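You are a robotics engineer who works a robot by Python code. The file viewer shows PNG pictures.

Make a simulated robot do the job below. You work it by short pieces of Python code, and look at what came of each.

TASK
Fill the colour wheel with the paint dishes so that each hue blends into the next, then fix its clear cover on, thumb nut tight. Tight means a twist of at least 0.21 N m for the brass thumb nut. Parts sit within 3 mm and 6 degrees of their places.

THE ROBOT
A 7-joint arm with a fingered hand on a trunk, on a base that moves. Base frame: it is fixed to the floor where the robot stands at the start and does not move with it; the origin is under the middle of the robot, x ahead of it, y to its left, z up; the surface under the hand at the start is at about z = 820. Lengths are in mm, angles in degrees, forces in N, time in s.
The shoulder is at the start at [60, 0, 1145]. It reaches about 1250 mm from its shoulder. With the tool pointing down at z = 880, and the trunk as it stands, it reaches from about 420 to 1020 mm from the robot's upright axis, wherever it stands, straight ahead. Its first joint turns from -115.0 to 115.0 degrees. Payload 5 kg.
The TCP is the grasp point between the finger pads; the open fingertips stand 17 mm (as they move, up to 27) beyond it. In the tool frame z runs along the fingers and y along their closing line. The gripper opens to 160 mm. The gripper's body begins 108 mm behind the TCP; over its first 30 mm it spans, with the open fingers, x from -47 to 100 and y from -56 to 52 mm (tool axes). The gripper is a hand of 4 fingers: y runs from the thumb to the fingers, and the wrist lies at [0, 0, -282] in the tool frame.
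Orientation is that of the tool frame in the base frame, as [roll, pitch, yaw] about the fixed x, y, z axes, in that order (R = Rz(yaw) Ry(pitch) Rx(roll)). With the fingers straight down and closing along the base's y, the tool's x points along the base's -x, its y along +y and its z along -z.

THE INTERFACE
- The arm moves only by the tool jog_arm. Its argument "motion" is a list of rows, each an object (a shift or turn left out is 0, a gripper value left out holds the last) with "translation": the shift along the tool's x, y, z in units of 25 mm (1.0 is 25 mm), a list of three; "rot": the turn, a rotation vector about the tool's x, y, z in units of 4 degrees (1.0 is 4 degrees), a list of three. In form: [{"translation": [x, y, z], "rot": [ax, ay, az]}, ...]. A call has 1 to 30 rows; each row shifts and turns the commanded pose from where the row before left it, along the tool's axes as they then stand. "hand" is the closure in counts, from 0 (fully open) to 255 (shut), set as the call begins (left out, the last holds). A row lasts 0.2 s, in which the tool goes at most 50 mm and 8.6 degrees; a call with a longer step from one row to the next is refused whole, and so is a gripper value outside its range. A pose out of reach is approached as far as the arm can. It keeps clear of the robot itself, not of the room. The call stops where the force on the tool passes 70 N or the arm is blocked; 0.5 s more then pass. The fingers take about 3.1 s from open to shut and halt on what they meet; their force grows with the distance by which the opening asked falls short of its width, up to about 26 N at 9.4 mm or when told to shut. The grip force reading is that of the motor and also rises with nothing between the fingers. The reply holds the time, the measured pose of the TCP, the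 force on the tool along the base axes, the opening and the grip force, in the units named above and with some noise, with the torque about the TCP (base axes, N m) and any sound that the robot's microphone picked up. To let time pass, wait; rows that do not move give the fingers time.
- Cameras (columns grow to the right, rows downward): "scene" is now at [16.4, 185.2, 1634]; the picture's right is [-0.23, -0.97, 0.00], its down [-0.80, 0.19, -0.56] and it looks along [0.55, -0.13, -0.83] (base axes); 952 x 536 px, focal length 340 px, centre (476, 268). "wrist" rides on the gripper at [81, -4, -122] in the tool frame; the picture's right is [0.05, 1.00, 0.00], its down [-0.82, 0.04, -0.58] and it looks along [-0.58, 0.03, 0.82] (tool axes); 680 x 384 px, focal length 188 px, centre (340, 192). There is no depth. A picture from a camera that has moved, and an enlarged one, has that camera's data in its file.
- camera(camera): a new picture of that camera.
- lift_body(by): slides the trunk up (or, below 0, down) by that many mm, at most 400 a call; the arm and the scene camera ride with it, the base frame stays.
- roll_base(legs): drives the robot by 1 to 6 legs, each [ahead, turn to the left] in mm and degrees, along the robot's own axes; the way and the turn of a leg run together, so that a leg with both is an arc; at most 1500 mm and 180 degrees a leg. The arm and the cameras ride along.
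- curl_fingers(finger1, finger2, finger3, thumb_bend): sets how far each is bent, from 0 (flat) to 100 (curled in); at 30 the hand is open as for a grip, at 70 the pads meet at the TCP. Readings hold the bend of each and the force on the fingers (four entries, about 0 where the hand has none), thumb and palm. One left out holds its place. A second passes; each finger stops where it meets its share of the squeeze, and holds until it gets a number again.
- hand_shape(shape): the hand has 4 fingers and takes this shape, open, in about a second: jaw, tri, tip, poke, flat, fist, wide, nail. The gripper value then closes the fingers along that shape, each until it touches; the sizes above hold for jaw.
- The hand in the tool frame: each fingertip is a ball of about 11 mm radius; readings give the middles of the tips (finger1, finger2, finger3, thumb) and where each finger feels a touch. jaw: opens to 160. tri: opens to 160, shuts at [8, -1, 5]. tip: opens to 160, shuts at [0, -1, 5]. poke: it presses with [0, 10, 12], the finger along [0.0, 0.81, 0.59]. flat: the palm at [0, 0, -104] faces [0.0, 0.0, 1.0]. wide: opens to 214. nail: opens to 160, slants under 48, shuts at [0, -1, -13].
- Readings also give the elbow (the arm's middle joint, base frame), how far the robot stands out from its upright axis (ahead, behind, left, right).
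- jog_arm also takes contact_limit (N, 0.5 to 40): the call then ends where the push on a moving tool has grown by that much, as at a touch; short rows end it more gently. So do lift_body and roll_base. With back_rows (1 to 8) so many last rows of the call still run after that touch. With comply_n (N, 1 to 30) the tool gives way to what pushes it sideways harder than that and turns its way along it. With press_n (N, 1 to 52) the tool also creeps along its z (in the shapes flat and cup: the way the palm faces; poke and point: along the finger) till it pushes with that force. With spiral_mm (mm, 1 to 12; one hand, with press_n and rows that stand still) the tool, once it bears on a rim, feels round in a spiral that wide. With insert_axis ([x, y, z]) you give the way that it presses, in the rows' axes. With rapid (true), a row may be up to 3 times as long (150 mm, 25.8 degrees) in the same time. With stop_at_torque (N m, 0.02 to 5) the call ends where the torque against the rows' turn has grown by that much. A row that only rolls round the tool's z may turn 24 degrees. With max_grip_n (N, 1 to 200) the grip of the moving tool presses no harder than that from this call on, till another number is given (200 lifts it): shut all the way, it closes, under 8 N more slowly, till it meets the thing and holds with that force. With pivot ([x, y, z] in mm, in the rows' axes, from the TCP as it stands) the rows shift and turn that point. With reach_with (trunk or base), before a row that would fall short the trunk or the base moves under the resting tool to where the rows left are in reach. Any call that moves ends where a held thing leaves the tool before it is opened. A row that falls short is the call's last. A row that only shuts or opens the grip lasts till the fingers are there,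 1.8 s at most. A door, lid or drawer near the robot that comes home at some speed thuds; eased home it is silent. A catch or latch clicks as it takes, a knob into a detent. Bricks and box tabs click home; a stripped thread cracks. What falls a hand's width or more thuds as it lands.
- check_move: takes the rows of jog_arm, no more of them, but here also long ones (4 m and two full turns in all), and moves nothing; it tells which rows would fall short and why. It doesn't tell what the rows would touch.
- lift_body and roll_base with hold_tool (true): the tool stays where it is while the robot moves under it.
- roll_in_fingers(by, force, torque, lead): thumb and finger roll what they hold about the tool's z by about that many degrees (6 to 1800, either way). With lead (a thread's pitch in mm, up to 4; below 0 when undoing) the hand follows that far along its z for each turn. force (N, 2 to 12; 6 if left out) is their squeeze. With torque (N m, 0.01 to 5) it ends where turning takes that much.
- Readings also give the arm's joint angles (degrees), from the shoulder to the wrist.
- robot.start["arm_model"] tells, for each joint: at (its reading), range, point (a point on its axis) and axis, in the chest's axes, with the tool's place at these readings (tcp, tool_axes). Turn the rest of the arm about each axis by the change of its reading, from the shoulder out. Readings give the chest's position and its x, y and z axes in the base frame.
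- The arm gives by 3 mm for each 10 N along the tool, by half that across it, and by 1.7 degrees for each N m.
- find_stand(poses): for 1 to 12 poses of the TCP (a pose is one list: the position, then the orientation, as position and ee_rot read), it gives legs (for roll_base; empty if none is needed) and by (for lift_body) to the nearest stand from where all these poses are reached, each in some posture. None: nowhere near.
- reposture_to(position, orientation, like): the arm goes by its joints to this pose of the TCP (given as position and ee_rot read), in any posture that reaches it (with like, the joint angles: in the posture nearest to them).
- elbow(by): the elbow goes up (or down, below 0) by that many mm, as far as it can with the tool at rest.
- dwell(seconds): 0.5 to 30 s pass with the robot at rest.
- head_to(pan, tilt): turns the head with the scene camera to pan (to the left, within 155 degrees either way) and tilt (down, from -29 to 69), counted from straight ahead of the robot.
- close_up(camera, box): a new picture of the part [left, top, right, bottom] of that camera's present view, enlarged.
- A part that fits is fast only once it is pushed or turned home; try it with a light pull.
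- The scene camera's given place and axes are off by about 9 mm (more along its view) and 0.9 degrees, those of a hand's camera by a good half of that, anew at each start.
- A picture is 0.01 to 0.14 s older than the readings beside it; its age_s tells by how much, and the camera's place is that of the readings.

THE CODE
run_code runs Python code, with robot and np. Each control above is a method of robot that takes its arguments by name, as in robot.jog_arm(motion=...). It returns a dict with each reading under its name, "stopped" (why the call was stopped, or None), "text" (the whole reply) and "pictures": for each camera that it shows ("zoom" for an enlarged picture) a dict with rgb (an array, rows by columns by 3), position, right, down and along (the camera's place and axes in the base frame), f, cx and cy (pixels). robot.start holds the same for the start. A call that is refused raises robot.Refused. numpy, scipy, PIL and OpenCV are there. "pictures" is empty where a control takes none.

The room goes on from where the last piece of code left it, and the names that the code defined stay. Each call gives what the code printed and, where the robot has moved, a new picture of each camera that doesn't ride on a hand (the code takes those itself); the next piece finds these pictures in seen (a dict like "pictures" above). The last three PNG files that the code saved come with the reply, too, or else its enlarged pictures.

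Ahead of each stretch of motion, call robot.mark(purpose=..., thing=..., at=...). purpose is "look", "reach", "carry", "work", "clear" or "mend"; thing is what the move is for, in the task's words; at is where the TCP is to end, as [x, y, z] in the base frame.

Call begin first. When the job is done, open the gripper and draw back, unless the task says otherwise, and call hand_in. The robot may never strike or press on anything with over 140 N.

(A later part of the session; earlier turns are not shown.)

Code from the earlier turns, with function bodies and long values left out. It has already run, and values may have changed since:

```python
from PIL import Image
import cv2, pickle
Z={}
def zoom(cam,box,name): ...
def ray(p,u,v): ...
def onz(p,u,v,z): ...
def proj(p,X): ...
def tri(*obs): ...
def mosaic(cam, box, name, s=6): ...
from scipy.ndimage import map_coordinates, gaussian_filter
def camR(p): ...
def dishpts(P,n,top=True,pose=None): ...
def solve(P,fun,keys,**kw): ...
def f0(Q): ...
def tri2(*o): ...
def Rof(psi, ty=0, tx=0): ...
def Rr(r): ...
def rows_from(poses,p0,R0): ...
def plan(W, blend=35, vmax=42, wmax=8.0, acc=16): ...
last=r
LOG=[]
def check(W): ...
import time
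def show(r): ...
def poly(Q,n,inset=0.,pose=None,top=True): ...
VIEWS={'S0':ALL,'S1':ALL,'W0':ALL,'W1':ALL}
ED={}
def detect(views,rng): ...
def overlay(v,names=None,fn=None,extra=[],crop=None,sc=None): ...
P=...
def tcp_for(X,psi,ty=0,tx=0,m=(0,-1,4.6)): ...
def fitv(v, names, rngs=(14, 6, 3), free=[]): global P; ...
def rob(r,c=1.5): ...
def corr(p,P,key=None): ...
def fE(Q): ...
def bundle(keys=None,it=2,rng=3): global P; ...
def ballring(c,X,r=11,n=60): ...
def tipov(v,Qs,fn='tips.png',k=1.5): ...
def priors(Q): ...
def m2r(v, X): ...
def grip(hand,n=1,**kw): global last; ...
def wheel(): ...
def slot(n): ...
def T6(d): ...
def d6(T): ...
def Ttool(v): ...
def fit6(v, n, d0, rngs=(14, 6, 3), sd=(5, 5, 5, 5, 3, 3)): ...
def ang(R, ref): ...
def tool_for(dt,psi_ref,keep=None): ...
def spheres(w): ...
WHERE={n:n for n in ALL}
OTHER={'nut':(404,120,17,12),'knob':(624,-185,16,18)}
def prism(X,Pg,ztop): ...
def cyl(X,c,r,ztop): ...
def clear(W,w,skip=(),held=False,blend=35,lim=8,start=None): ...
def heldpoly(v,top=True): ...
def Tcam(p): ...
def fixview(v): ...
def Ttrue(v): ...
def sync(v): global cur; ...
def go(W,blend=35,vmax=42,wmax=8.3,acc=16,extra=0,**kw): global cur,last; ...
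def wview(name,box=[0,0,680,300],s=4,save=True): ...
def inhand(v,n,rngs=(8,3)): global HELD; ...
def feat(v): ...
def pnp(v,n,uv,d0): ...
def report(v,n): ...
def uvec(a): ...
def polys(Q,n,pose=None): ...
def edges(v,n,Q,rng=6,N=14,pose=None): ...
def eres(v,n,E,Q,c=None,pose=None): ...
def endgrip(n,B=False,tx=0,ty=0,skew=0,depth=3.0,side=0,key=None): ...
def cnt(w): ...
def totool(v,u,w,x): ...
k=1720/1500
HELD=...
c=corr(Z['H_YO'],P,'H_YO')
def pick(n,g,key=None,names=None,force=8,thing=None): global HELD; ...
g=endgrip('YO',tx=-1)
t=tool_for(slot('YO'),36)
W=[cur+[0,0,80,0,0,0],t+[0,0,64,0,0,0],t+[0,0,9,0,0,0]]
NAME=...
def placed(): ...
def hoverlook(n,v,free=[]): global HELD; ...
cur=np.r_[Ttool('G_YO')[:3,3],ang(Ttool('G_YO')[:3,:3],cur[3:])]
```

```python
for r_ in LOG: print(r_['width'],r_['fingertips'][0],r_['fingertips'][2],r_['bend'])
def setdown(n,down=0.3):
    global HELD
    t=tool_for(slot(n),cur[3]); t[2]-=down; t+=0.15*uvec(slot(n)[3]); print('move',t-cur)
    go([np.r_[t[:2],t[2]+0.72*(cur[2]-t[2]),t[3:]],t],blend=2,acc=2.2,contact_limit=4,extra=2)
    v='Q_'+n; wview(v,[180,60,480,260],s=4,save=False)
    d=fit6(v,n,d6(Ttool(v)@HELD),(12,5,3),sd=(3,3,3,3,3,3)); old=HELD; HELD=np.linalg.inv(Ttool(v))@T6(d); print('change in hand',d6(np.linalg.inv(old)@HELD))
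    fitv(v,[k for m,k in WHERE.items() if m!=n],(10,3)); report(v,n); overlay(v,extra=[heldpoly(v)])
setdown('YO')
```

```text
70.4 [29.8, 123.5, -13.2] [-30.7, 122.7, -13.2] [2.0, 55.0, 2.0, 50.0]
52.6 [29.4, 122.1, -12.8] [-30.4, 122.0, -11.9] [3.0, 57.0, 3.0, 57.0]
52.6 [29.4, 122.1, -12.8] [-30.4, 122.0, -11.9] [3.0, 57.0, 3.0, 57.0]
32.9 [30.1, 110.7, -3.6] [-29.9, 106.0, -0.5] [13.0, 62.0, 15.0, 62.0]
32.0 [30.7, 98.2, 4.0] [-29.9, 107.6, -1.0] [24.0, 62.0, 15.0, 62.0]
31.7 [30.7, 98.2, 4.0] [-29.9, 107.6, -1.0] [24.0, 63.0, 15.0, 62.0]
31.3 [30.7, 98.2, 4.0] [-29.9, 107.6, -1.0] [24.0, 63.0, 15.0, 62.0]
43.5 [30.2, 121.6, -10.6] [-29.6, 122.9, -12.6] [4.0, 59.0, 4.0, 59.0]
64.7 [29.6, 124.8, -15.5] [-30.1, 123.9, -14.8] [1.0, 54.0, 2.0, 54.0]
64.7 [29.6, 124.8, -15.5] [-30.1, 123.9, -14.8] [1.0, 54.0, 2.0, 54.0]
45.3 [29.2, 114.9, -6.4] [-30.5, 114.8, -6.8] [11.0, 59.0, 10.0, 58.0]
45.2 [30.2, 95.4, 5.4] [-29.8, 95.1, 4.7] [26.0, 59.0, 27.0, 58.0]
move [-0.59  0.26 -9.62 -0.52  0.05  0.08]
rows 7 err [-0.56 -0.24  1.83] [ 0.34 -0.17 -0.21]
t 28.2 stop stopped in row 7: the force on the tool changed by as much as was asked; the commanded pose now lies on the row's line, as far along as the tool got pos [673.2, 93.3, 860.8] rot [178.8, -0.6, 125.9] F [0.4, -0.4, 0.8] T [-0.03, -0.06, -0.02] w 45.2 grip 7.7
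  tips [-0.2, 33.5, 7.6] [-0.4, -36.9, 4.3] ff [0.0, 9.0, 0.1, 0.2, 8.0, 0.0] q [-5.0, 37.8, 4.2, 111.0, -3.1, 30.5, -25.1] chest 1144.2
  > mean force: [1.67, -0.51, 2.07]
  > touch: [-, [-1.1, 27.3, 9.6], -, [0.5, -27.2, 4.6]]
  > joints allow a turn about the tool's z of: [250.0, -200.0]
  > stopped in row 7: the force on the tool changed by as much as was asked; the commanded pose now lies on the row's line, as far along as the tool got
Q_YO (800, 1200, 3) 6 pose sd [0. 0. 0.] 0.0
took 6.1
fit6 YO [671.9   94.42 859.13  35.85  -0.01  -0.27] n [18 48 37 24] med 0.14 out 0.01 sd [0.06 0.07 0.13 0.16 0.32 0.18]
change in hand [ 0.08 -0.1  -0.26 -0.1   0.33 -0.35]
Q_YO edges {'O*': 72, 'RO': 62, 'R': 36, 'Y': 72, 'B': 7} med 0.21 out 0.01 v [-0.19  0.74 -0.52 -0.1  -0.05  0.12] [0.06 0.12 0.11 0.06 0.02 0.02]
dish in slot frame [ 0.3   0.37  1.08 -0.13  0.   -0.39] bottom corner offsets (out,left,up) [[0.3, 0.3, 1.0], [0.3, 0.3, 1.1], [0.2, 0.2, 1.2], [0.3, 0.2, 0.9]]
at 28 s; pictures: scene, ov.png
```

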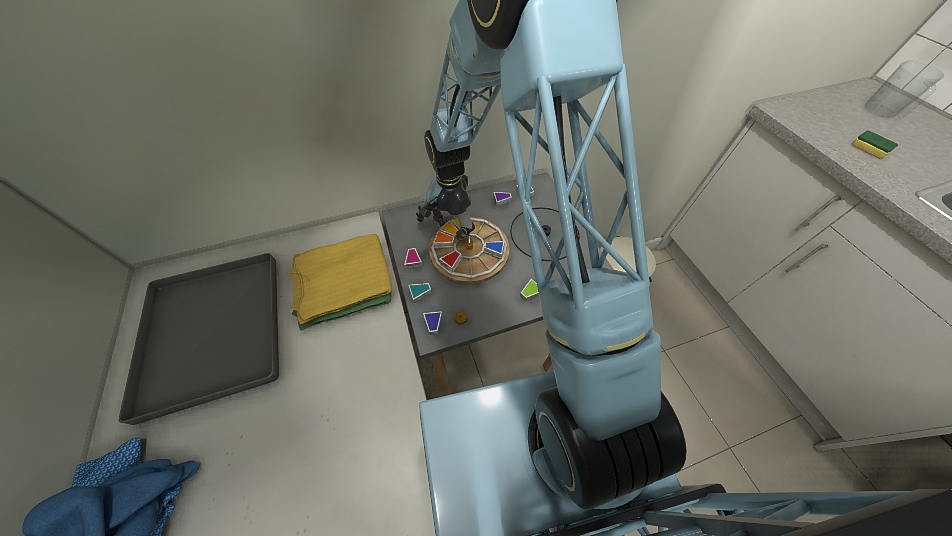

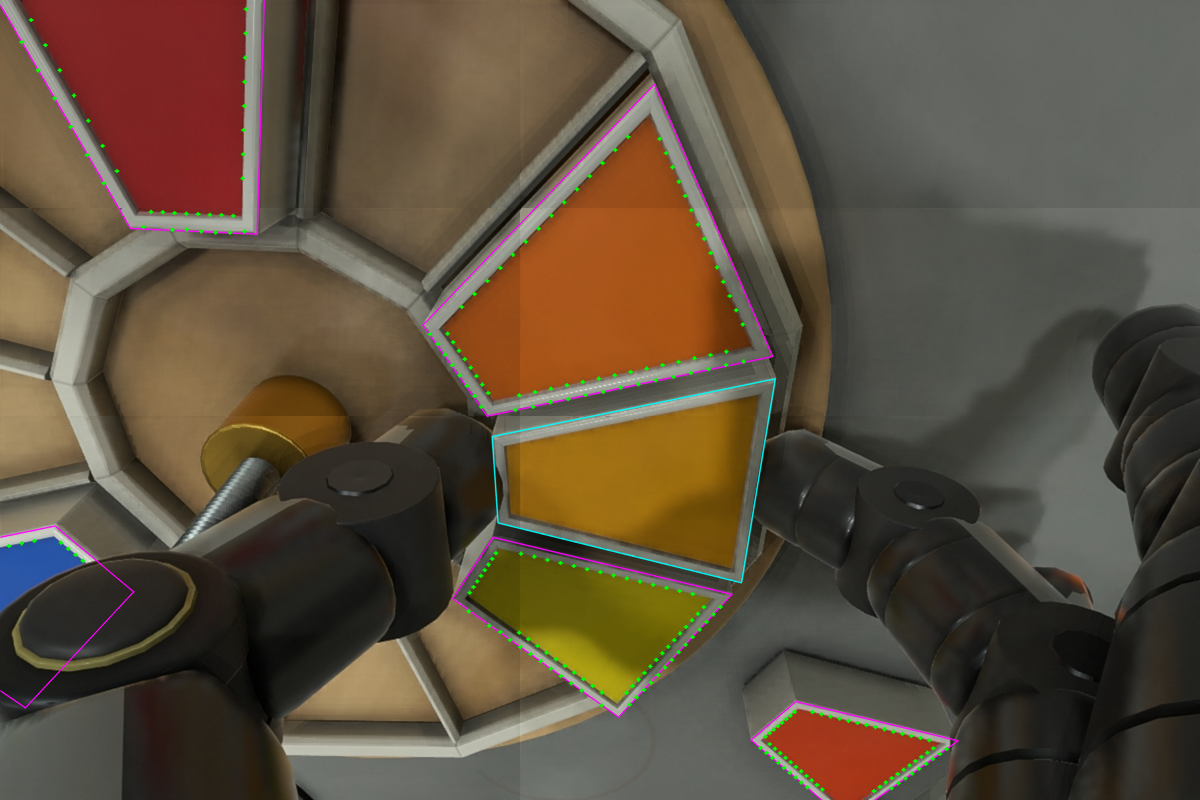

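```python
def sidegrip(n,sgn,ty=8,depth=3.5,along=1.0,tx=0):
    d=P['d_'+n]; X=poly(P,n).mean(0)-[0,0,depth]+along*uvec(d[2])[:3]
    return tcp_for(X,d[2]+90*sgn,ty,tx,m=(0.2,-1.2,5.2))
def release(n,w,v):
    global cur
    sync(v)
    robot.mark(purpose='clear',thing=NAME[n]+' paint dish',at=(cur[:3]+[0,0,45]).tolist())
    grip(cnt(w)); WHERE[n]=n+'*'; P['d_'+n+'*']=slot(n)[[0,1,3]]
def look(n,v,free=[],key=None):
    wview(v,[110,0,570,290],s=4,save=False)
    fitv(v,list(WHERE.values()),(12,5,3),free=free); sync(v); overlay(v)
g=sidegrip('G',1); print(g)
release('YO',56,'Q_YO')
W=[cur+[0,0,50,0,0,0],[740,-60,915,85,5,0],np.r_[g[:2]-[4,0],905,g[3:]],g+[0,0,28,0,0,0]]
b=clear(W+[g],54,skip=['YO','G'])
```

```text
[ 806.72 -181.62  843.2   106.35    8.      0.  ]
sync [673.54  93.95 860.61  36.09  -0.39  -1.18] diff [ 0.34  0.65 -0.19  0.19  0.21  0.02]
t 29.4 stop None pos [673.4, 94.6, 859.5] rot [179.1, -0.5, 126.0] F [2.2, 1.7, 0.6] T [-0.05, 0.11, 0.01] w 54.5 grip 0.0
  tips [0.3, 37.3, 7.5] [1.3, -41.1, 4.2] ff [0.0, 0.0, 0.1, 0.1, 4.1, 0.0] q [-5.1, 37.9, 4.1, 110.7, -3.2, 30.9, -25.0] chest 1144.2
  > mean force: [1.07, 0.64, 0.38]
  > touch: [-, -, -, [0.7, -68.9, -27.6]]
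  > joints allow a turn about the tool's z of: [250.0, -200.0]
clear {('f2', 'wheel'): (7.7, 0.0), ('th', 'wheel'): (7.1, 0.0), ('th', 'stud'): (3.8, 0.0), ('th', 'Y'): (5.7, 0.0)}
at 29 s; pictures: scene
```

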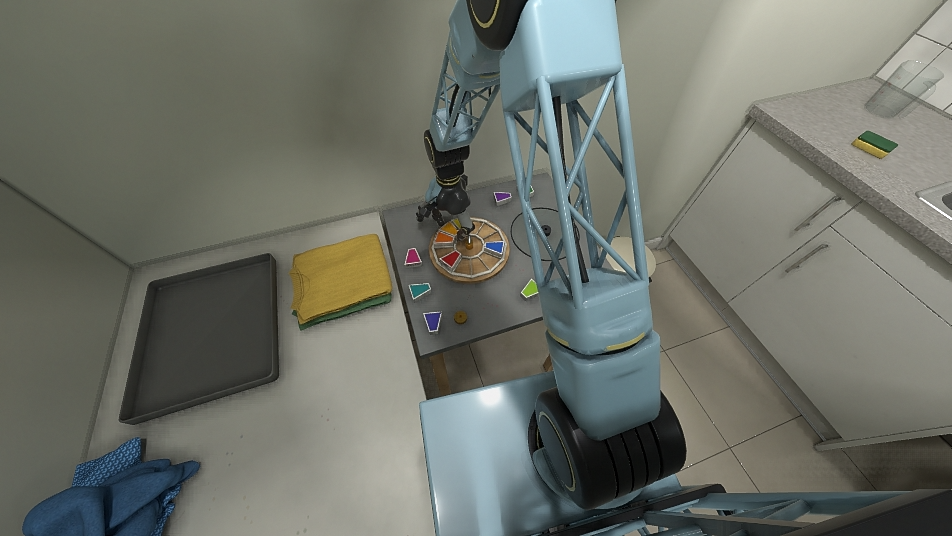

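```python
robot.mark(purpose='reach',thing='green paint dish',at=g[:3].tolist())
W[0]=W[0]+2*uvec(36)
go(W,hand=cnt(53))
look('G','H_G',free=['G'])
```

```text
rows 14 err [-2.02 -1.38 -2.8 ] [ 0.19  0.06 -0.22]
t 32.7 stop None pos [804.7, -183.0, 868.4] rot [179.8, 8.0, -163.9] F [-0.7, -0.6, -0.3] T [0.0, 0.0, 0.04] w 52.3 grip 0.1
  tips [0.4, 36.7, 5.5] [-0.1, -39.4, 4.5] ff [0.0, 0.1, 0.0, 0.0, 0.0, 0.1] q [31.3, 48.6, 23.5, 91.4, -21.7, 37.5, -105.6] chest 1144.2
  > joints allow a turn about the tool's z of: [340.0, -90.0]
H_G (1160, 1840, 3) 12 pose sd [0. 0. 0.] 0.0
took 11.4
H_G edges {'G': 39, 'V': 50} med 0.12 out 0.02 v [ 0.87  0.34  0.48  0.12 -0.07  0.  ] [0.52 0.44 0.6  0.13 0.17 0.16]
   G [ 806.39 -183.05   16.2 ] [0.27 0.22 0.29]
sync [ 805.55 -181.85  869.77  106.09    8.13   -0.3 ] diff [-1.17 -0.23 -1.43 -0.25  0.13 -0.3 ]
at 33 s; pictures: scene, ov.png
```

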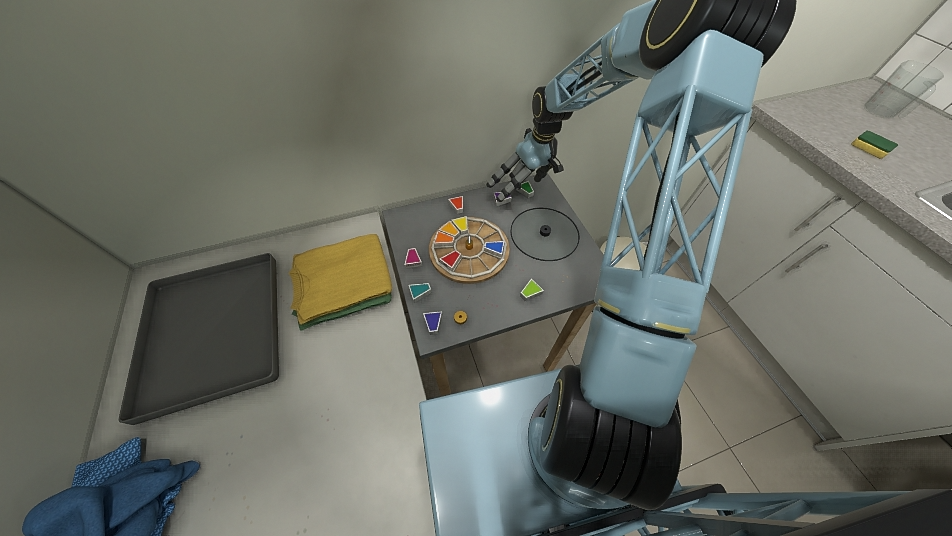

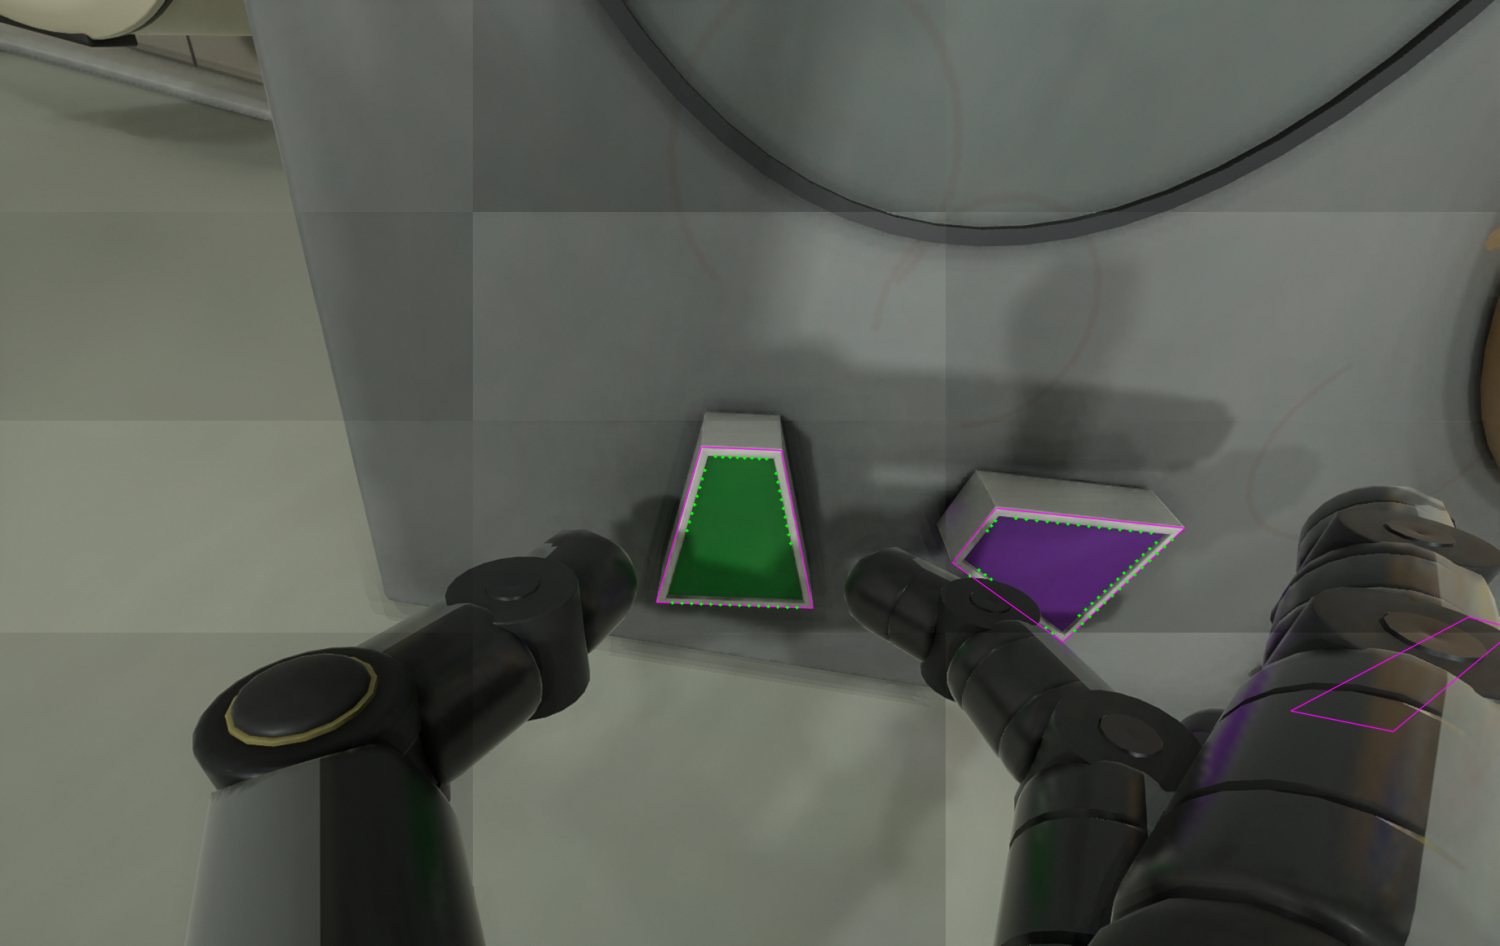

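```python
def pick(n,g,ask,key=None,force=8):
    global HELD,cur
    key=key or n
    go([np.r_[g[:2],g[2]+0.55*(cur[2]-g[2]),g[3:]],g],blend=8,acc=7,contact_limit=6)
    if last['stopped']: return False
    grip(cnt(ask),max_grip_n=force); print('spare',last['fingertips'][0],last['fingertips'][2])
    v='G_'+key; wview(v,[220,100,460,240],s=4,save=False)
    d=fit6(v,n,np.r_[poly(P,key).mean(0),P['d_'+key][2],0,0],(16,6,3),sd=(5,5,1,5,1,1)); HELD=np.linalg.inv(Ttool(v))@T6(d); print('in tool',HELD[:3,3],'moved',d[:4]-np.r_[poly(P,key).mean(0),P['d_'+key][2]])
    im=Z[v]['rgb'].copy(); cv2.polylines(im,[(proj(corr(Z[v],P),poly(P,n,0,d))*16).astype(np.int32)],True,(0,255,255),1,cv2.LINE_AA,4); Image.fromarray(im).save('grip.png')
    cur=np.r_[Ttool(v)[:3,3],ang(Ttool(v)[:3,:3],cur[3:])]
    return True
g=sidegrip('G',1); pick('G',g,27)
t=tool_for(slot('G'),36); print(t)
W=[cur+[-3,0,50,0,0,0],[715,-80,900,75,8,0],t+[0,0,38,0,0,0],t+[0,0,9,0,0,0]]
clear(W+[t],33,skip=['G'],held=True);
```

```text
rows 4 err [-0.31 -0.24  1.1 ] [-0.34  0.11 -0.05]
t 34.2 stop None pos [806.2, -182.0, 844.3] rot [-179.7, 7.8, -163.8] F [-0.6, 0.3, 0.4] T [0.01, 0.0, -0.01] w 52.3 grip 0.0
  tips [0.4, 36.7, 5.5] [-0.1, -39.4, 4.5] ff [0.0, 0.0, 0.0, 0.1, 0.0, 0.1] q [30.2, 50.5, 22.3, 91.1, -22.7, 35.8, -104.7] chest 1144.2
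  > joints allow a turn about the tool's z of: [340.0, -90.0]
t 35.5 stop None pos [806.0, -181.8, 844.7] rot [-179.7, 7.9, -163.8] F [0.2, 1.1, 0.2] T [0.11, 0.01, 0.02] w 34.2 grip 4.4
  tips [0.3, 25.9, 5.9] [0.3, -28.9, 4.1] ff [0.1, 2.6, 0.9, 0.0, 2.7, 0.0] q [30.2, 50.5, 22.3, 91.1, -22.7, 35.8, -104.7] chest 1144.2
  > mean force: [0.0, -0.37, 0.05]
  > touch: [-, [-2.1, 16.9, 6.3], [-28.1, 108.3, 6.2], [-3.4, -19.6, 4.2]]
  > joints allow a turn about the tool's z of: [340.0, -90.0]
spare [30.2, 109.1, -2.6] [-29.8, 110.4, -4.0]
G_G (560, 960, 3) 4 pose sd [0. 0. 0.] 0.0
took 4.7
fit6 G [ 806.43 -182.16  841.91   16.44    0.11   -0.21] n [13 14 24  6] med 0.07 out 0.0 sd [0.31 0.08 0.4  0.34 0.25 0.39]
in tool [ 1.09 -0.91  2.51] moved [0.04 0.89 0.38 0.23]
[657.56  -4.69 860.31  35.86   7.96   0.1 ]
clear {('f2', 'wheel'): (0.2, 1.0), ('th', 'wheel'): (1.8, 1.0), ('dish', 'wheel'): (-4.8, 1.0)}
at 36 s; pictures: scene, grip.png
```

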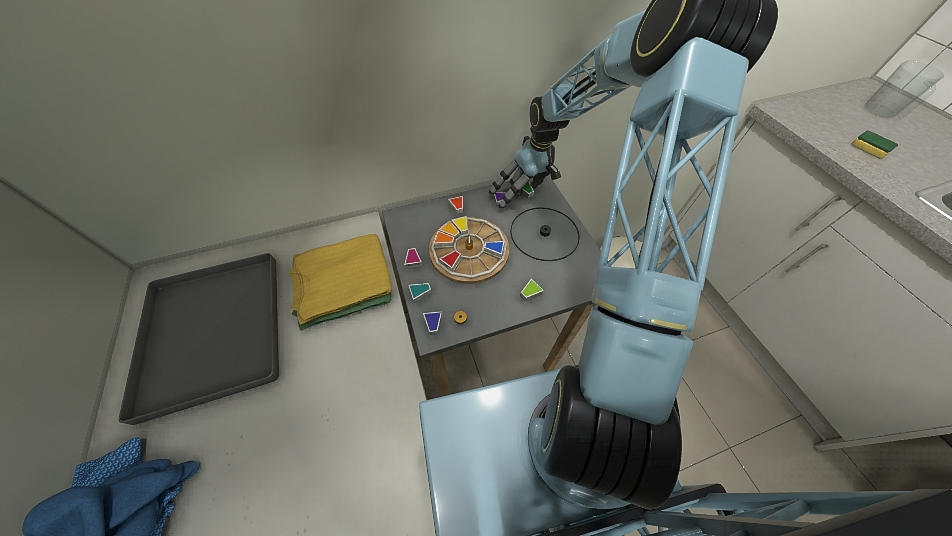

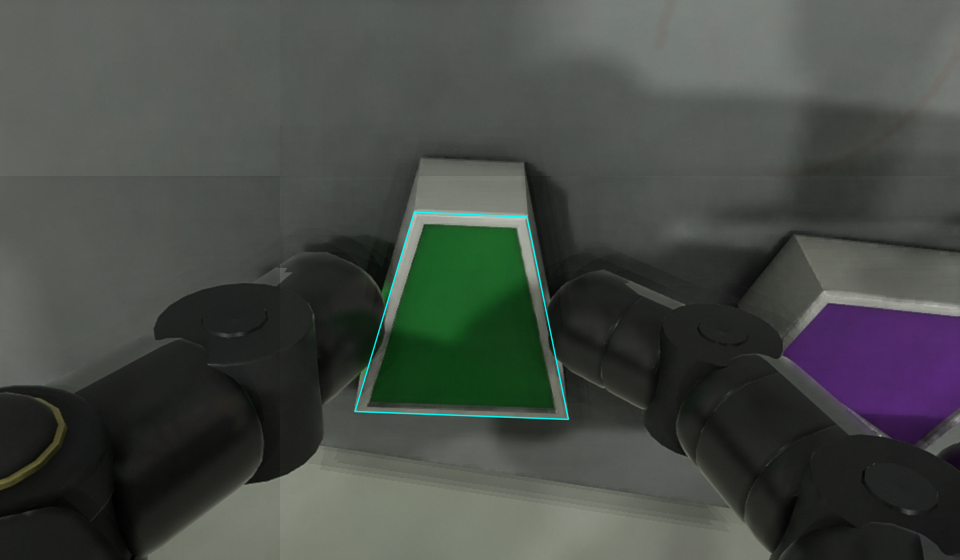

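```python
robot.mark(purpose='reach',thing='green paint dish',at=cur[:3].tolist())
last=robot.curl_fingers(finger1=0,finger3=0); LOG.append(last); print(last['text'])
```

```text
time_s: 36.5
position: [806.0, -181.8, 844.7]
ee_rot: [-179.7, 7.9, -163.8]
wrist_force: [0.7, -0.6, 0.0]
mean force: [-0.1, 0.07, -0.38]
ft_torque: [-0.01, 0.0, 0.05]
width: 136.8
finger_force: 3.3
shape: fingers
bend: [7.0, 63.0, 8.0, 61.0]
finger forces: [0.1, 2.8, 0.0, 0.0, 2.8, 0.0]
fingertips: [[30.3, 119.2, -11.3], [0.3, 25.9, 5.9], [-30.3, 117.6, -9.9], [0.3, -28.9, 4.1]]
touch: [-, [-1.4, 16.8, 6.4], -, [-3.0, -19.0, 4.2]]
joint angles: [30.2, 50.5, 22.3, 91.1, -22.7, 35.8, -104.7]
elbow: [422.5, -193.4, 1430.8]
trunk travel left (down, up): [-500.0, 490.0]
robot x, y, heading: [-2.0, -0.7, 0.2]
stands out: [843.0, 310.0, 350.0, 350.0]
chest position: [-0.1, 0.0, 1144.2]
chest axes: [[1.0, 0.0, -0.0001], [0.0, 1.0, 0.0001], [0.0001, -0.0001, 1.0]]
head pan, tilt: [-13.6, 55.8]
at 37 s; pictures: scene
```

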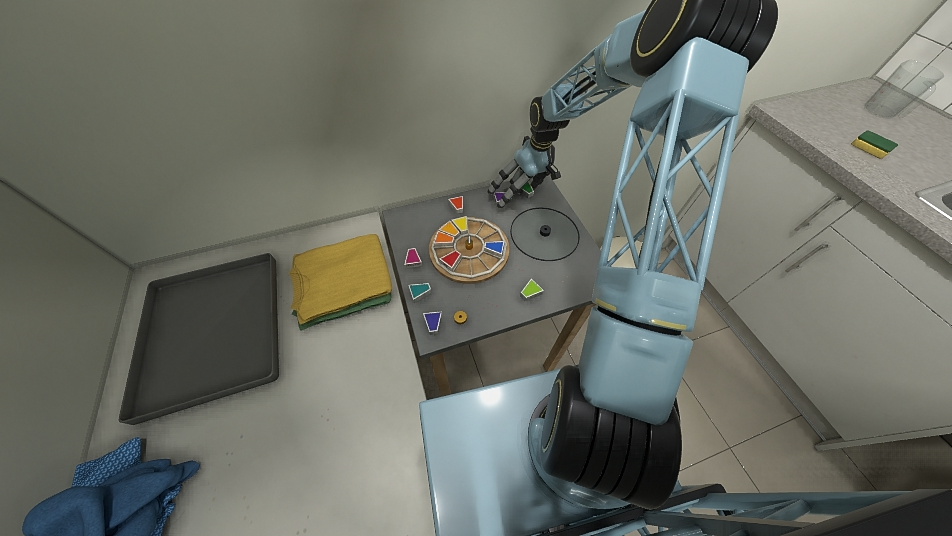

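```python
robot.mark(purpose='carry',thing='green paint dish',at=t[:3].tolist())
go(W); print('spare',last['fingertips'][0],last['fingertips'][2],last['shape'])
hoverlook('G','P_G',free=['YO*'])
```

```text
rows 13 err [-2.16 -2.41  0.79] [-0.2   0.22  0.3 ]
t 39.6 stop None pos [655.4, -7.1, 870.1] rot [-179.6, 8.0, 126.2] F [-0.5, 0.2, -0.5] T [-0.03, -0.02, 0.0] w 137.1 grip 2.7
  tips [-0.1, 25.2, 6.0] [0.3, -28.9, 4.1] ff [0.0, 2.6, 0.0, 0.0, 2.6, 0.0] q [-6.6, 34.4, -4.9, 117.2, -9.5, 24.7, -25.1] chest 1144.2
  > touch: [-, [-1.9, 17.0, 6.0], -, [-3.3, -18.5, 3.7]]
  > joints allow a turn about the tool's z of: [260.0, -190.0]
spare [30.3, 119.2, -11.3] [-30.3, 117.6, -9.9] fingers
P_G (1160, 1840, 3) 12 pose sd [0. 0. 0.] 0.0
took 11.4
fit6 G [655.34  -6.39 867.19 -53.81   0.27  -0.73] n [13 13  2  6] med 0.1 out 0.0 sd [0.19 0.26 0.43 0.22 0.31 0.77]
in tool [ 0.87 -0.91  2.86] change [ 0.27 -0.01 -0.32 -0.28  0.25 -0.53]
P_G edges {'YO*': 78, 'O*': 37, 'RO': 56, 'V': 71, 'Y': 78, 'B': 77} med 0.51 out 0.05 v [ 1.12 -0.43  0.22  0.06  0.1   0.07] [0.05 0.07 0.04 0.02 0.02 0.02]
   YO* [671.8   95.35  36.16] [0.04 0.03 0.09]
sync [657.4   -6.45 870.17  36.34   7.83   0.34] diff [-0.16 -1.77  0.86  0.48 -0.14  0.24]
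dish in slot frame [ 1.6  -1.2   9.54  0.17  0.38 -0.77] bottom corner offsets (out,left,up) [[1.4, -1.5, 9.6], [1.5, -1.5, 9.8], [1.5, -1.4, 9.7], [1.4, -1.4, 9.1]]
at 40 s; pictures: scene, ov.png
```

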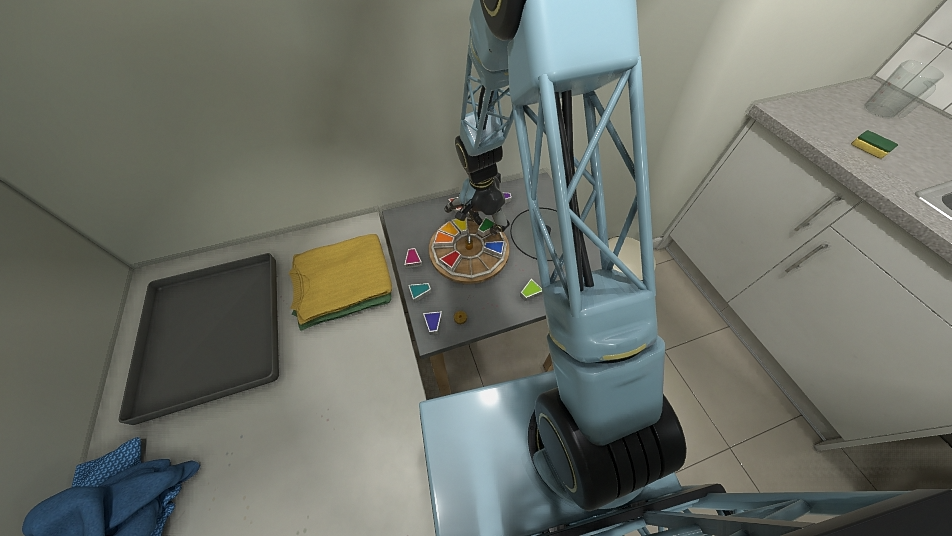

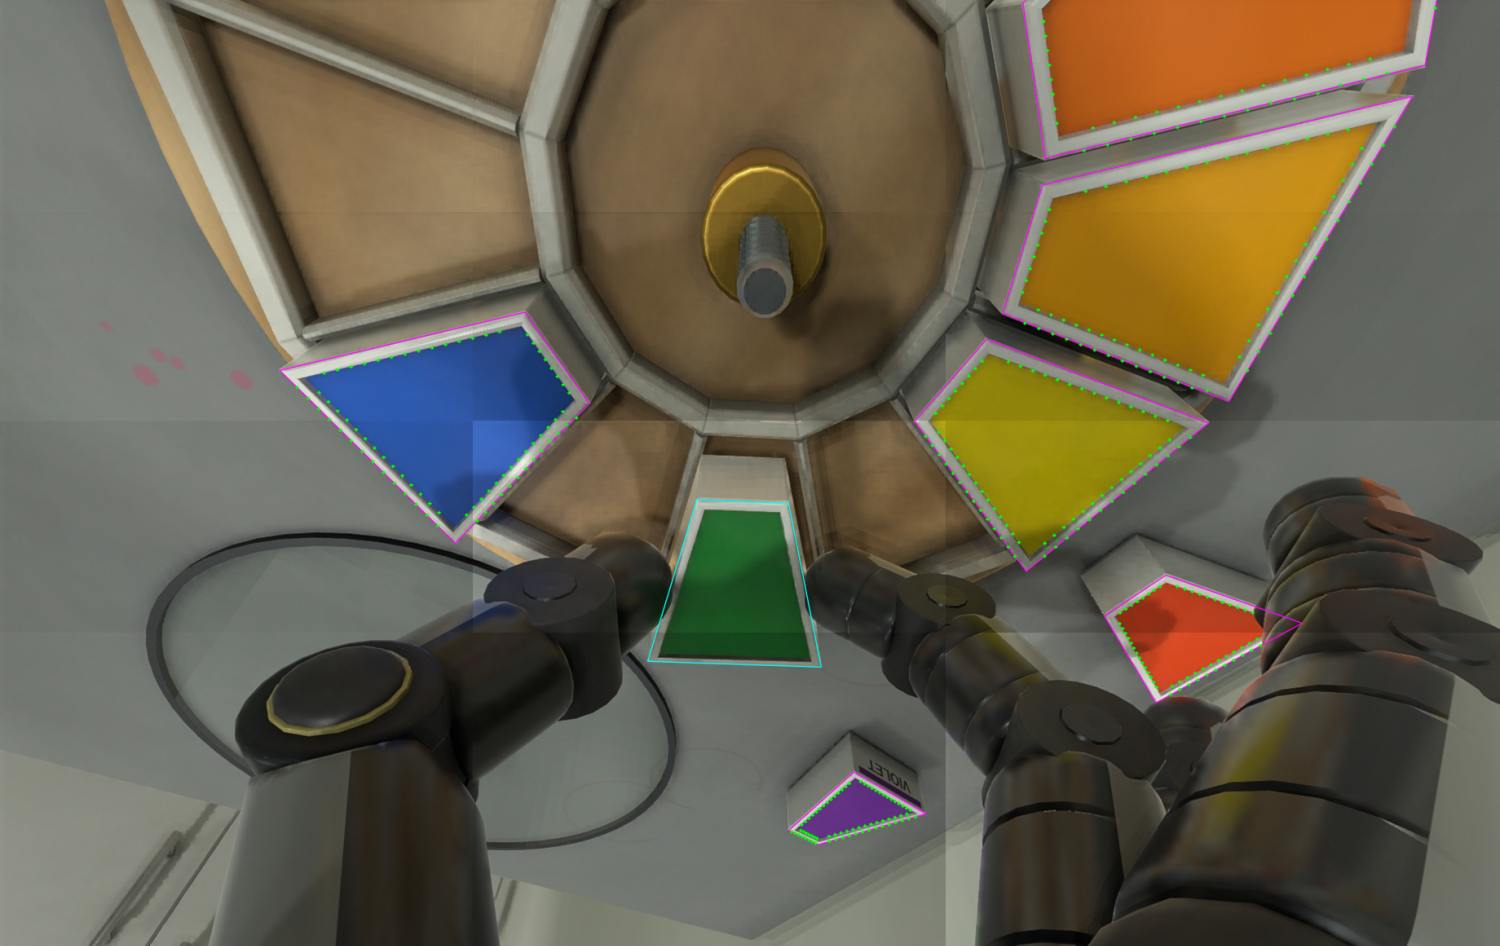

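```python
def edges(v,n,Q,rng=6,N=14,pose=None):
    c=corr(Z[v],Q,v); im=feat(v); out=[]; p=Z[v]
    if 'ch' not in p: p['ch']=gaussian_filter((p['rgb'].max(2).astype(float)-p['rgb'].min(2)),0.8)
    ch=p['ch']; Xo,Xi,Xr,up=polys(Q,n,pose); cen=Xo.mean(0)
    if ((Xo-c['position'])@c['along']).min()<20: return out
    for k in range(4):
        A,B=Xo[k],Xo[(k+1)%4]; near=np.cross(B-A,up)@(c['position']-A)>0
        for typ in ([1] if near else [2,0] if rng<=3 else [2]):
            X=(Xo,Xi,Xr)[typ]
            a,b=proj(c,X[[k,(k+1)%4]]); t=(b-a)/np.linalg.norm(b-a); m=np.array([t[1],-t[0]])
            if m@(proj(c,cen)[0]-a)<0: m=-m   # inward
            for s in np.linspace(.1,.9,N if k else N//2+1):
                q=a+(b-a)*s; o=np.arange(-rng-3,rng+3.01,.25); pts=q+o[:,None]*m
                if pts.min()<3 or pts[:,0].max()>im.shape[1]-4 or pts[:,1].max()>im.shape[0]-4: continue
                smp=lambda I:np.mean([map_coordinates(I,(pts+t*e)[:,::-1].T,order=1) for e in(-1,0,1)],0)
                mn=smp(im); cc=smp(ch); pr=mn if typ==0 else cc
                g=np.gradient(pr,.25); gi=g.copy(); gi[:12]=0; gi[-12:]=0; i=gi.argmax()
                if gi[i]<4.5 or i<=12 or i>=len(o)-13: continue
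                if typ==0 and (mn[i:i+12].max()<75 or cc[i+8]>60 or gi[i]<6): continue
                if typ and (mn[i-12:i].max()<22 or cc[i+12]<28 or cc[i+12]<0.9*mn[i+12] or cc[i-12]>0.5*cc[i+12]): continue
                w=np.clip(g[i-6:i+7]-g[i]*.5,0,None); oo=(w@o[i-6:i+7])/w.sum()
                out.append((k,typ,*(q+oo*m)))
    return out
P['d_V2']=P['d_V'].copy(); WHERE['V']='V2'; VIEWS['P_G']=[('V2' if k=='V' else k) for k in VIEWS['P_G']]
VIEWS['H_G']=['G','V']
t0=time.time(); bundle(it=1); print(time.time()-t0)
for v in VIEWS:
    e=np.concatenate([eres(v,n,ED[v,n],P) for n in VIEWS[v]]); print(v,len(e),np.median(np.abs(e)).round(2),end='; ')
inhand('G_G','G'); inhand('P_G','G'); sync('P_G'); report('P_G','G')
```

```text
4709 0.21339837146594637 0.0029730303673816097
cam_scene [ 1.26 -2.48 25.99 -0.34  0.4  -0.72] [0.86 0.87 2.07 0.03 0.04 0.05]
cam_wrist [ 2.31  0.78 -1.73 -0.41  0.04  0.09] [0.26 0.79 0.97 0.04 0.05 0.06]
zt [822.01] [1.27]
zf [838.18] [1.27]
shape [51.72  9.9  23.76 19.4 ] [0.06 0.02 0.03 0.22]
d_RV [614.37 216.   177.05] [0.28 0.28 0.08]
d_BG [502.34 209.33  97.66] [0.32 0.32 0.1 ]
d_BV [402.98 192.08  -6.93] [0.37 0.38 0.13]
d_YO [427.31  38.7   30.38] [0.37 0.38 0.1 ]
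d_O [ 780.26  154.74 -169.45] [0.32 0.31 0.11]
d_RO [786.67  51.81   3.88] [0.33 0.33 0.1 ]
d_G [ 805.9  -183.21   16.26] [0.49 0.48 0.12]
d_V [786.39 -95.95  87.09] [0.42 0.41 0.13]
d_R [572.56 110.36 126.01] [0.28 0.28 0.08]
d_Y [684.77  60.3    5.96] [0.29 0.29 0.08]
d_B [ 585.29  -11.95 -113.99] [0.33 0.33 0.09]
d_YG [436.47 -72.92 -64.37] [0.42 0.43 0.12]
rim [2.45] [0.01]
v_W0 [ 0.39  0.11 -0.4  -0.   -0.05  0.02] [0.42 0.41 0.29 0.04 0.04 0.03]
v_W1 [-1.34  0.51  0.77 -0.02 -0.13 -0.08] [0.32 0.32 0.25 0.04 0.04 0.03]
v_S1 [-0.02  0.02  0.26  0.    0.01 -0.01] [0.23 0.33 0.32 0.02 0.02 0.01]
v_W2 [ 0.04 -0.55 -1.03  0.    0.02  0.03] [0.33 0.31 0.24 0.04 0.07 0.04]
f_wrist [0.23] [0.05]
f_scene [-0.03] [0.17]
v_P_O [-0.08  0.24  0.52 -0.01 -0.04 -0.07] [0.35 0.36 0.23 0.05 0.06 0.04]
v_Q_O [-0.07 -0.33  0.06  0.11 -0.05 -0.04] [0.35 0.36 0.23 0.06 0.06 0.04]
rec [0.94] [0.02]
d_O* [643.66 117.96  66.01] [0.27 0.27 0.08]
v_H_YO [-0.12  0.32  1.02  0.05  0.01  0.  ] [0.33 0.35 0.22 0.04 0.05 0.04]
v_P_YO [ 1.06 -0.83 -1.08  0.01  0.04  0.03] [0.22 0.24 0.21 0.04 0.04 0.03]
v_Q_YO [-0.52  0.43 -0.34  0.07 -0.06  0.07] [0.23 0.25 0.22 0.06 0.04 0.04]
d_YO* [671.55  95.34  36.02] [0.28 0.28 0.1 ]
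v_H_G [ 0.11  0.16  0.59  0.01 -0.08  0.04] [0.47 0.46 0.3  0.07 0.08 0.06]
v_P_G [ 0.49 -0.04 -0.07 -0.05  0.04 -0.  ] [0.24 0.26 0.21 0.05 0.04 0.04]
d_V2 [786.83 -96.68  86.65] [0.45 0.43 0.31]
42.98428511619568
S0 795 0.14; S1 833 0.13; W0 669 0.16; W1 488 0.23; W2 203 0.2; P_O 128 0.22; Q_O 120 0.22; H_YO 187 0.18; P_YO 383 0.24; Q_YO 254 0.21; H_G 126 0.18; P_G 397 0.28; fit6 G [ 807.03 -181.89  841.28   16.33   -0.25   -0.28] n [13 24 48 24] med 0.08 out 0.0 sd [0.17 0.06 0.24 0.12 0.17 0.22]
in tool [ 0.54 -0.81  3.22]
fit6 G [655.79  -6.84 866.58 -53.9   -0.03  -1.06] n [13 24 43 24] med 0.13 out 0.0 sd [0.11 0.15 0.24 0.12 0.17 0.24]
in tool [ 0.34 -0.82  3.55]
sync [656.79  -6.35 870.09  36.26   7.95   0.36] diff [-0.61  0.1  -0.08 -0.07  0.12  0.02]
dish in slot frame [ 2.15 -1.21  8.96  0.1  -0.04 -1.11] bottom corner offsets (out,left,up) [[2.1, -1.6, 8.8], [2.2, -1.6, 9.1], [2.2, -1.5, 9.4], [2.1, -1.5, 8.5]]
at 40 s; pictures: none, as the robot has not moved
```

```python
def setdown(n,down=0.2):
    global HELD
    t=tool_for(slot(n),cur[3]); t[2]-=down; t+=0.1*uvec(slot(n)[3]); print('move',t-cur)
    go([np.r_[t[:2],t[2]+0.75*(cur[2]-t[2]),t[3:]],t],blend=2,acc=2.2,contact_limit=4,extra=2)
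    v='Q_'+n; wview(v,[180,60,480,260],s=4,save=False)
    d=fit6(v,n,d6(Ttool(v)@HELD),(12,5,3),sd=(3,3,3,3,3,3)); old=HELD; HELD=np.linalg.inv(Ttool(v))@T6(d); print('change in hand',d6(np.linalg.inv(old)@HELD))
    fitv(v,[k for m,k in WHERE.items() if m!=n],(10,3)); report(v,n); overlay(v,extra=[heldpoly(v)])
setdown('G')
```

```text
move [-0.28  2.33 -9.14 -0.26 -0.04 -1.12]
rows 7 err [ 0.39  1.73 -0.75] [ 0.06 -0.24 -0.18]
t 41.1 stop None pos [656.9, -2.3, 860.2] rot [179.0, 8.0, 125.8] F [0.6, 0.9, 0.1] T [-0.03, 0.0, 0.01] w 137.0 grip 2.6
  tips [-0.1, 25.2, 6.0] [0.3, -28.9, 4.1] ff [0.0, 2.5, 0.0, 0.0, 2.6, 0.0] q [-6.4, 35.1, -4.7, 117.8, -9.2, 22.4, -24.8] chest 1144.2
  > mean force: [-0.7, 0.19, 0.26]
  > touch: [-, [-2.0, 15.1, 5.6], -, [-3.0, -18.5, 3.7]]
  > joints allow a turn about the tool's z of: [260.0, -190.0]
Q_G (800, 1200, 3) 6 pose sd [0. 0. 0.] 0.0
took 6.3
fit6 G [656.99  -4.18 857.79 -53.88  -0.15   0.07] n [13 24 41 24] med 0.12 out 0.0 sd [0.11 0.15 0.24 0.12 0.17 0.23]
change in hand [ 1.13 -0.28  0.51  0.27 -0.02 -0.1 ]
Q_G edges {'YO*': 37, 'RO': 39, 'V2': 31, 'Y': 78, 'B': 76} med 0.32 out 0.02 v [-0.13 -0.87 -0.55 -0.04  0.15  0.03] [0.06 0.07 0.05 0.03 0.02 0.01]
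dish in slot frame [ 0.86  0.21 -0.46  0.16 -0.09 -0.07] bottom corner offsets (out,left,up) [[0.9, 0.1, -0.5], [0.9, 0.1, -0.5], [1.0, 0.3, -0.4], [0.8, 0.3, -0.4]]
at 41 s; pictures: scene, ov.png
```

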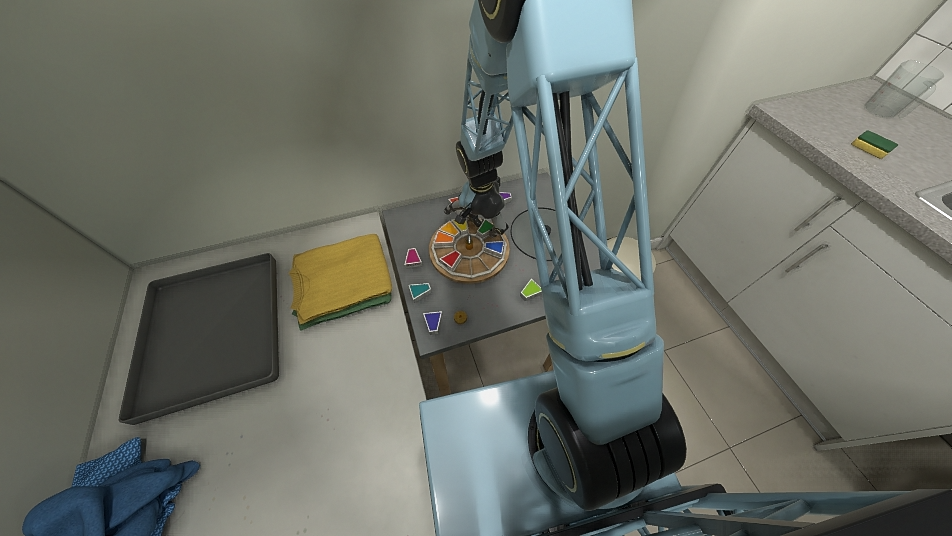

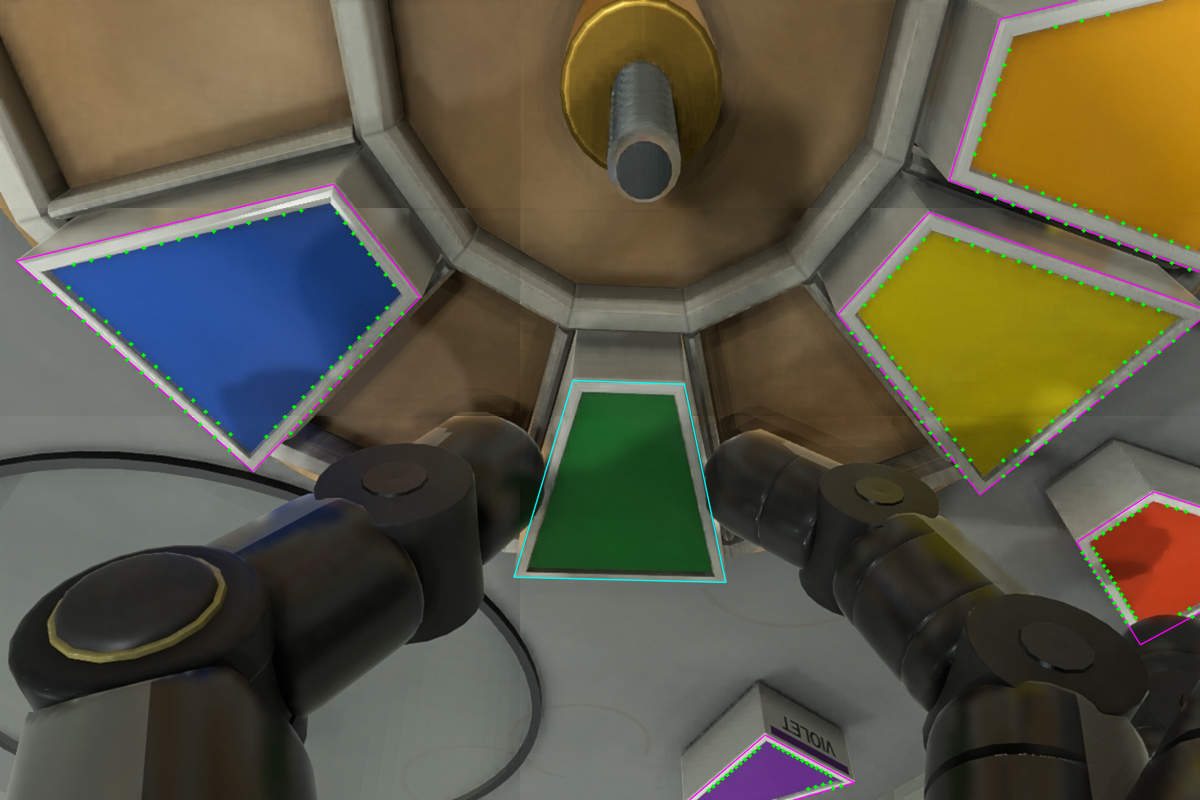

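```python
release('G',46,'Q_G'); print(last['shape'],last['fingertips'])
def spheres(w,sp=(123,-13)):
    h=w/2; S=[]
    def chain(nm,L):
        for a,b in zip(L[:-1],L[1:]):
            for t in (0,.33,.66): S.append((nm,np.array(a)*(1-t)+np.array(b)*t))
        S.append((nm,np.array(L[-1],float)))
    chain('f2',[(0,h+10.5,7,10.5),(0,h+24,-15,11.5),(0,h*.6+44,-56,13)])
    chain('th',[(0,-h-13,4,12),(0,-h-24,-19,13.5),(0,-h*.7-47,-58,15)])
    sp=SPARE; f=(123-sp[0])/28
    for x in(-30,30): chain('spare',[(x,sp[0],sp[1],11),(x,107-18*f,-35+14*f,12),(x,80-10*f,-65+6*f,13)])
    S.append(('cam',np.array([81,-4,-122,22.])))
    for x in(-22,22):
        for y in(-29,25): S.append(('body',np.array([x,y,-135,28.])))
    S.append(('wrist',np.array([0,0,-282,68.])))
    return [s[0] for s in S],np.array([s[1] for s in S])
SPARE=(123,-13); OTHER['nut']=(404.4,122,17.5,13); OTHER['cover']=(624,-185,112,5)
g=endgrip('YG',tx=-0.5); print(g)
W=[cur+[0,0,45,0,0,0],np.r_[g[:2],900,g[3:]],g+[0,0,28,0,0,0]]
b=clear(W+[g],65,skip=['G','YG'])
SPARE=(95,5); b=clear([g],47,skip=['G','YG'],start=g+[0,0,20,0,0,0]); SPARE=(123,-13)
print(check([W[1],g]))
```

```text
sync [656.68  -3.44 860.19  35.9    7.98  -0.79] diff [ 0.18  0.59 -0.76 -0.11  0.06 -0.02]
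t 42.5 stop None pos [657.1, -2.5, 860.1] rot [179.0, 8.0, 125.8] F [0.2, -0.5, -1.2] T [-0.02, -0.01, 0.01] w 45.5 grip 0.0
  tips [-0.3, 32.9, 6.0] [0.7, -35.1, 3.8] ff [0.0, 0.0, 0.1, 0.0, 0.0, 0.1] q [-6.4, 35.1, -4.7, 117.8, -9.2, 22.4, -24.8] chest 1144.2
  > mean force: [-0.38, 0.24, 0.21]
  > joints allow a turn about the tool's z of: [260.0, -190.0]
tip [[30.1, 124.4, -14.3], [-0.3, 32.9, 6.0], [-30.3, 125.0, -15.0], [0.7, -35.1, 3.8]]
[436.79 -74.05 843.63 -64.37   0.    -0.5 ]
clear {('f2', 'wheel'): (6.3, 0.0), ('th', 'wheel'): (6.6, 0.0)}
clear {('spare', 'cover'): (7.0, 1.0)}
every row is in reach
fingertips at the last pose, as now bent (base frame): [[517.0, -172.0, 857.0], [450.0, -103.0, 837.0], [463.0, -199.0, 858.0], [421.0, -42.0, 838.0]]
at 43 s; pictures: scene
```

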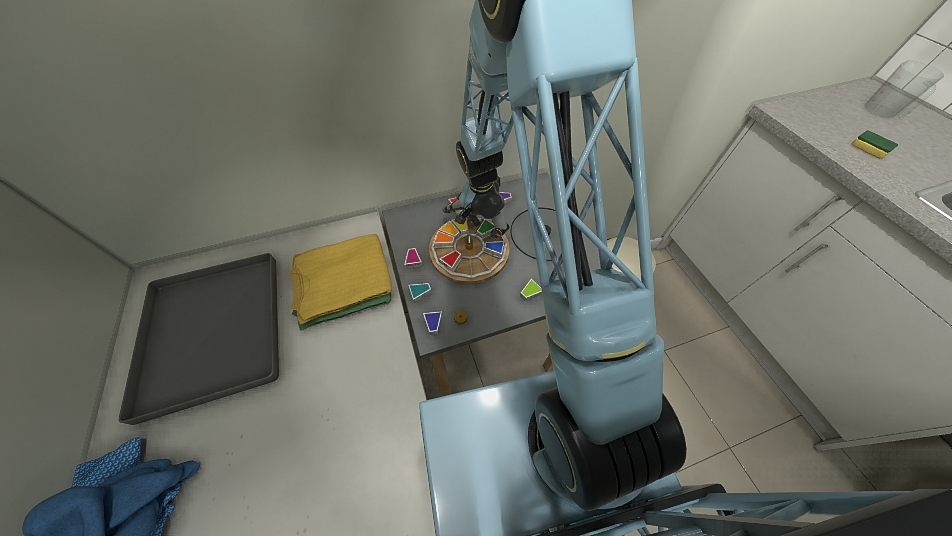

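```python
g=endgrip('YG',tx=0,depth=2.3)
robot.mark(purpose='reach',thing='yellow-green paint dish',at=g[:3].tolist())
go([cur+[0,0,45,0,0,0],np.r_[g[:2],900,g[3:]],g+[0,0,28,0,0,0]],hand=cnt(66))
look('YG','H_YG',free=['YG'])
```

```text
rows 16 err [-0.91 -0.91 -2.02] [ 0.18 -0.14 -0.03]
t 46.2 stop None pos [435.9, -75.0, 870.3] rot [-179.9, -0.2, 25.6] F [0.2, -0.5, -0.3] T [0.04, -0.01, 0.01] w 65.6 grip 0.1
  tips [-0.1, 43.1, 6.2] [0.0, -45.2, 4.7] ff [0.0, 0.0, 0.1, 0.0, 0.0, 0.1] q [-5.2, 23.5, -18.2, 143.7, 28.3, 15.5, 25.6] chest 1144.2
  > joints allow a turn about the tool's z of: [190.0, -290.0]
H_YG (1160, 1840, 3) 12 pose sd [0. 0. 0.] 0.0
took 13.5
H_YG edges {'YG': 80} med 0.29 out 0.0 v [ 0.    0.01  0.13 -0.01 -0.01 -0.  ] [1.96 1.96 0.4  0.24 0.23 0.3 ]
   YG [436.84 -74.38 -64.34] [2.06 2.09 0.34]
sync [435.78 -75.49 870.58 -64.32  -0.13   0.09] diff [-1.03 -1.4  -1.74  0.05 -0.13  0.09]
at 46 s; pictures: scene, ov.png
```

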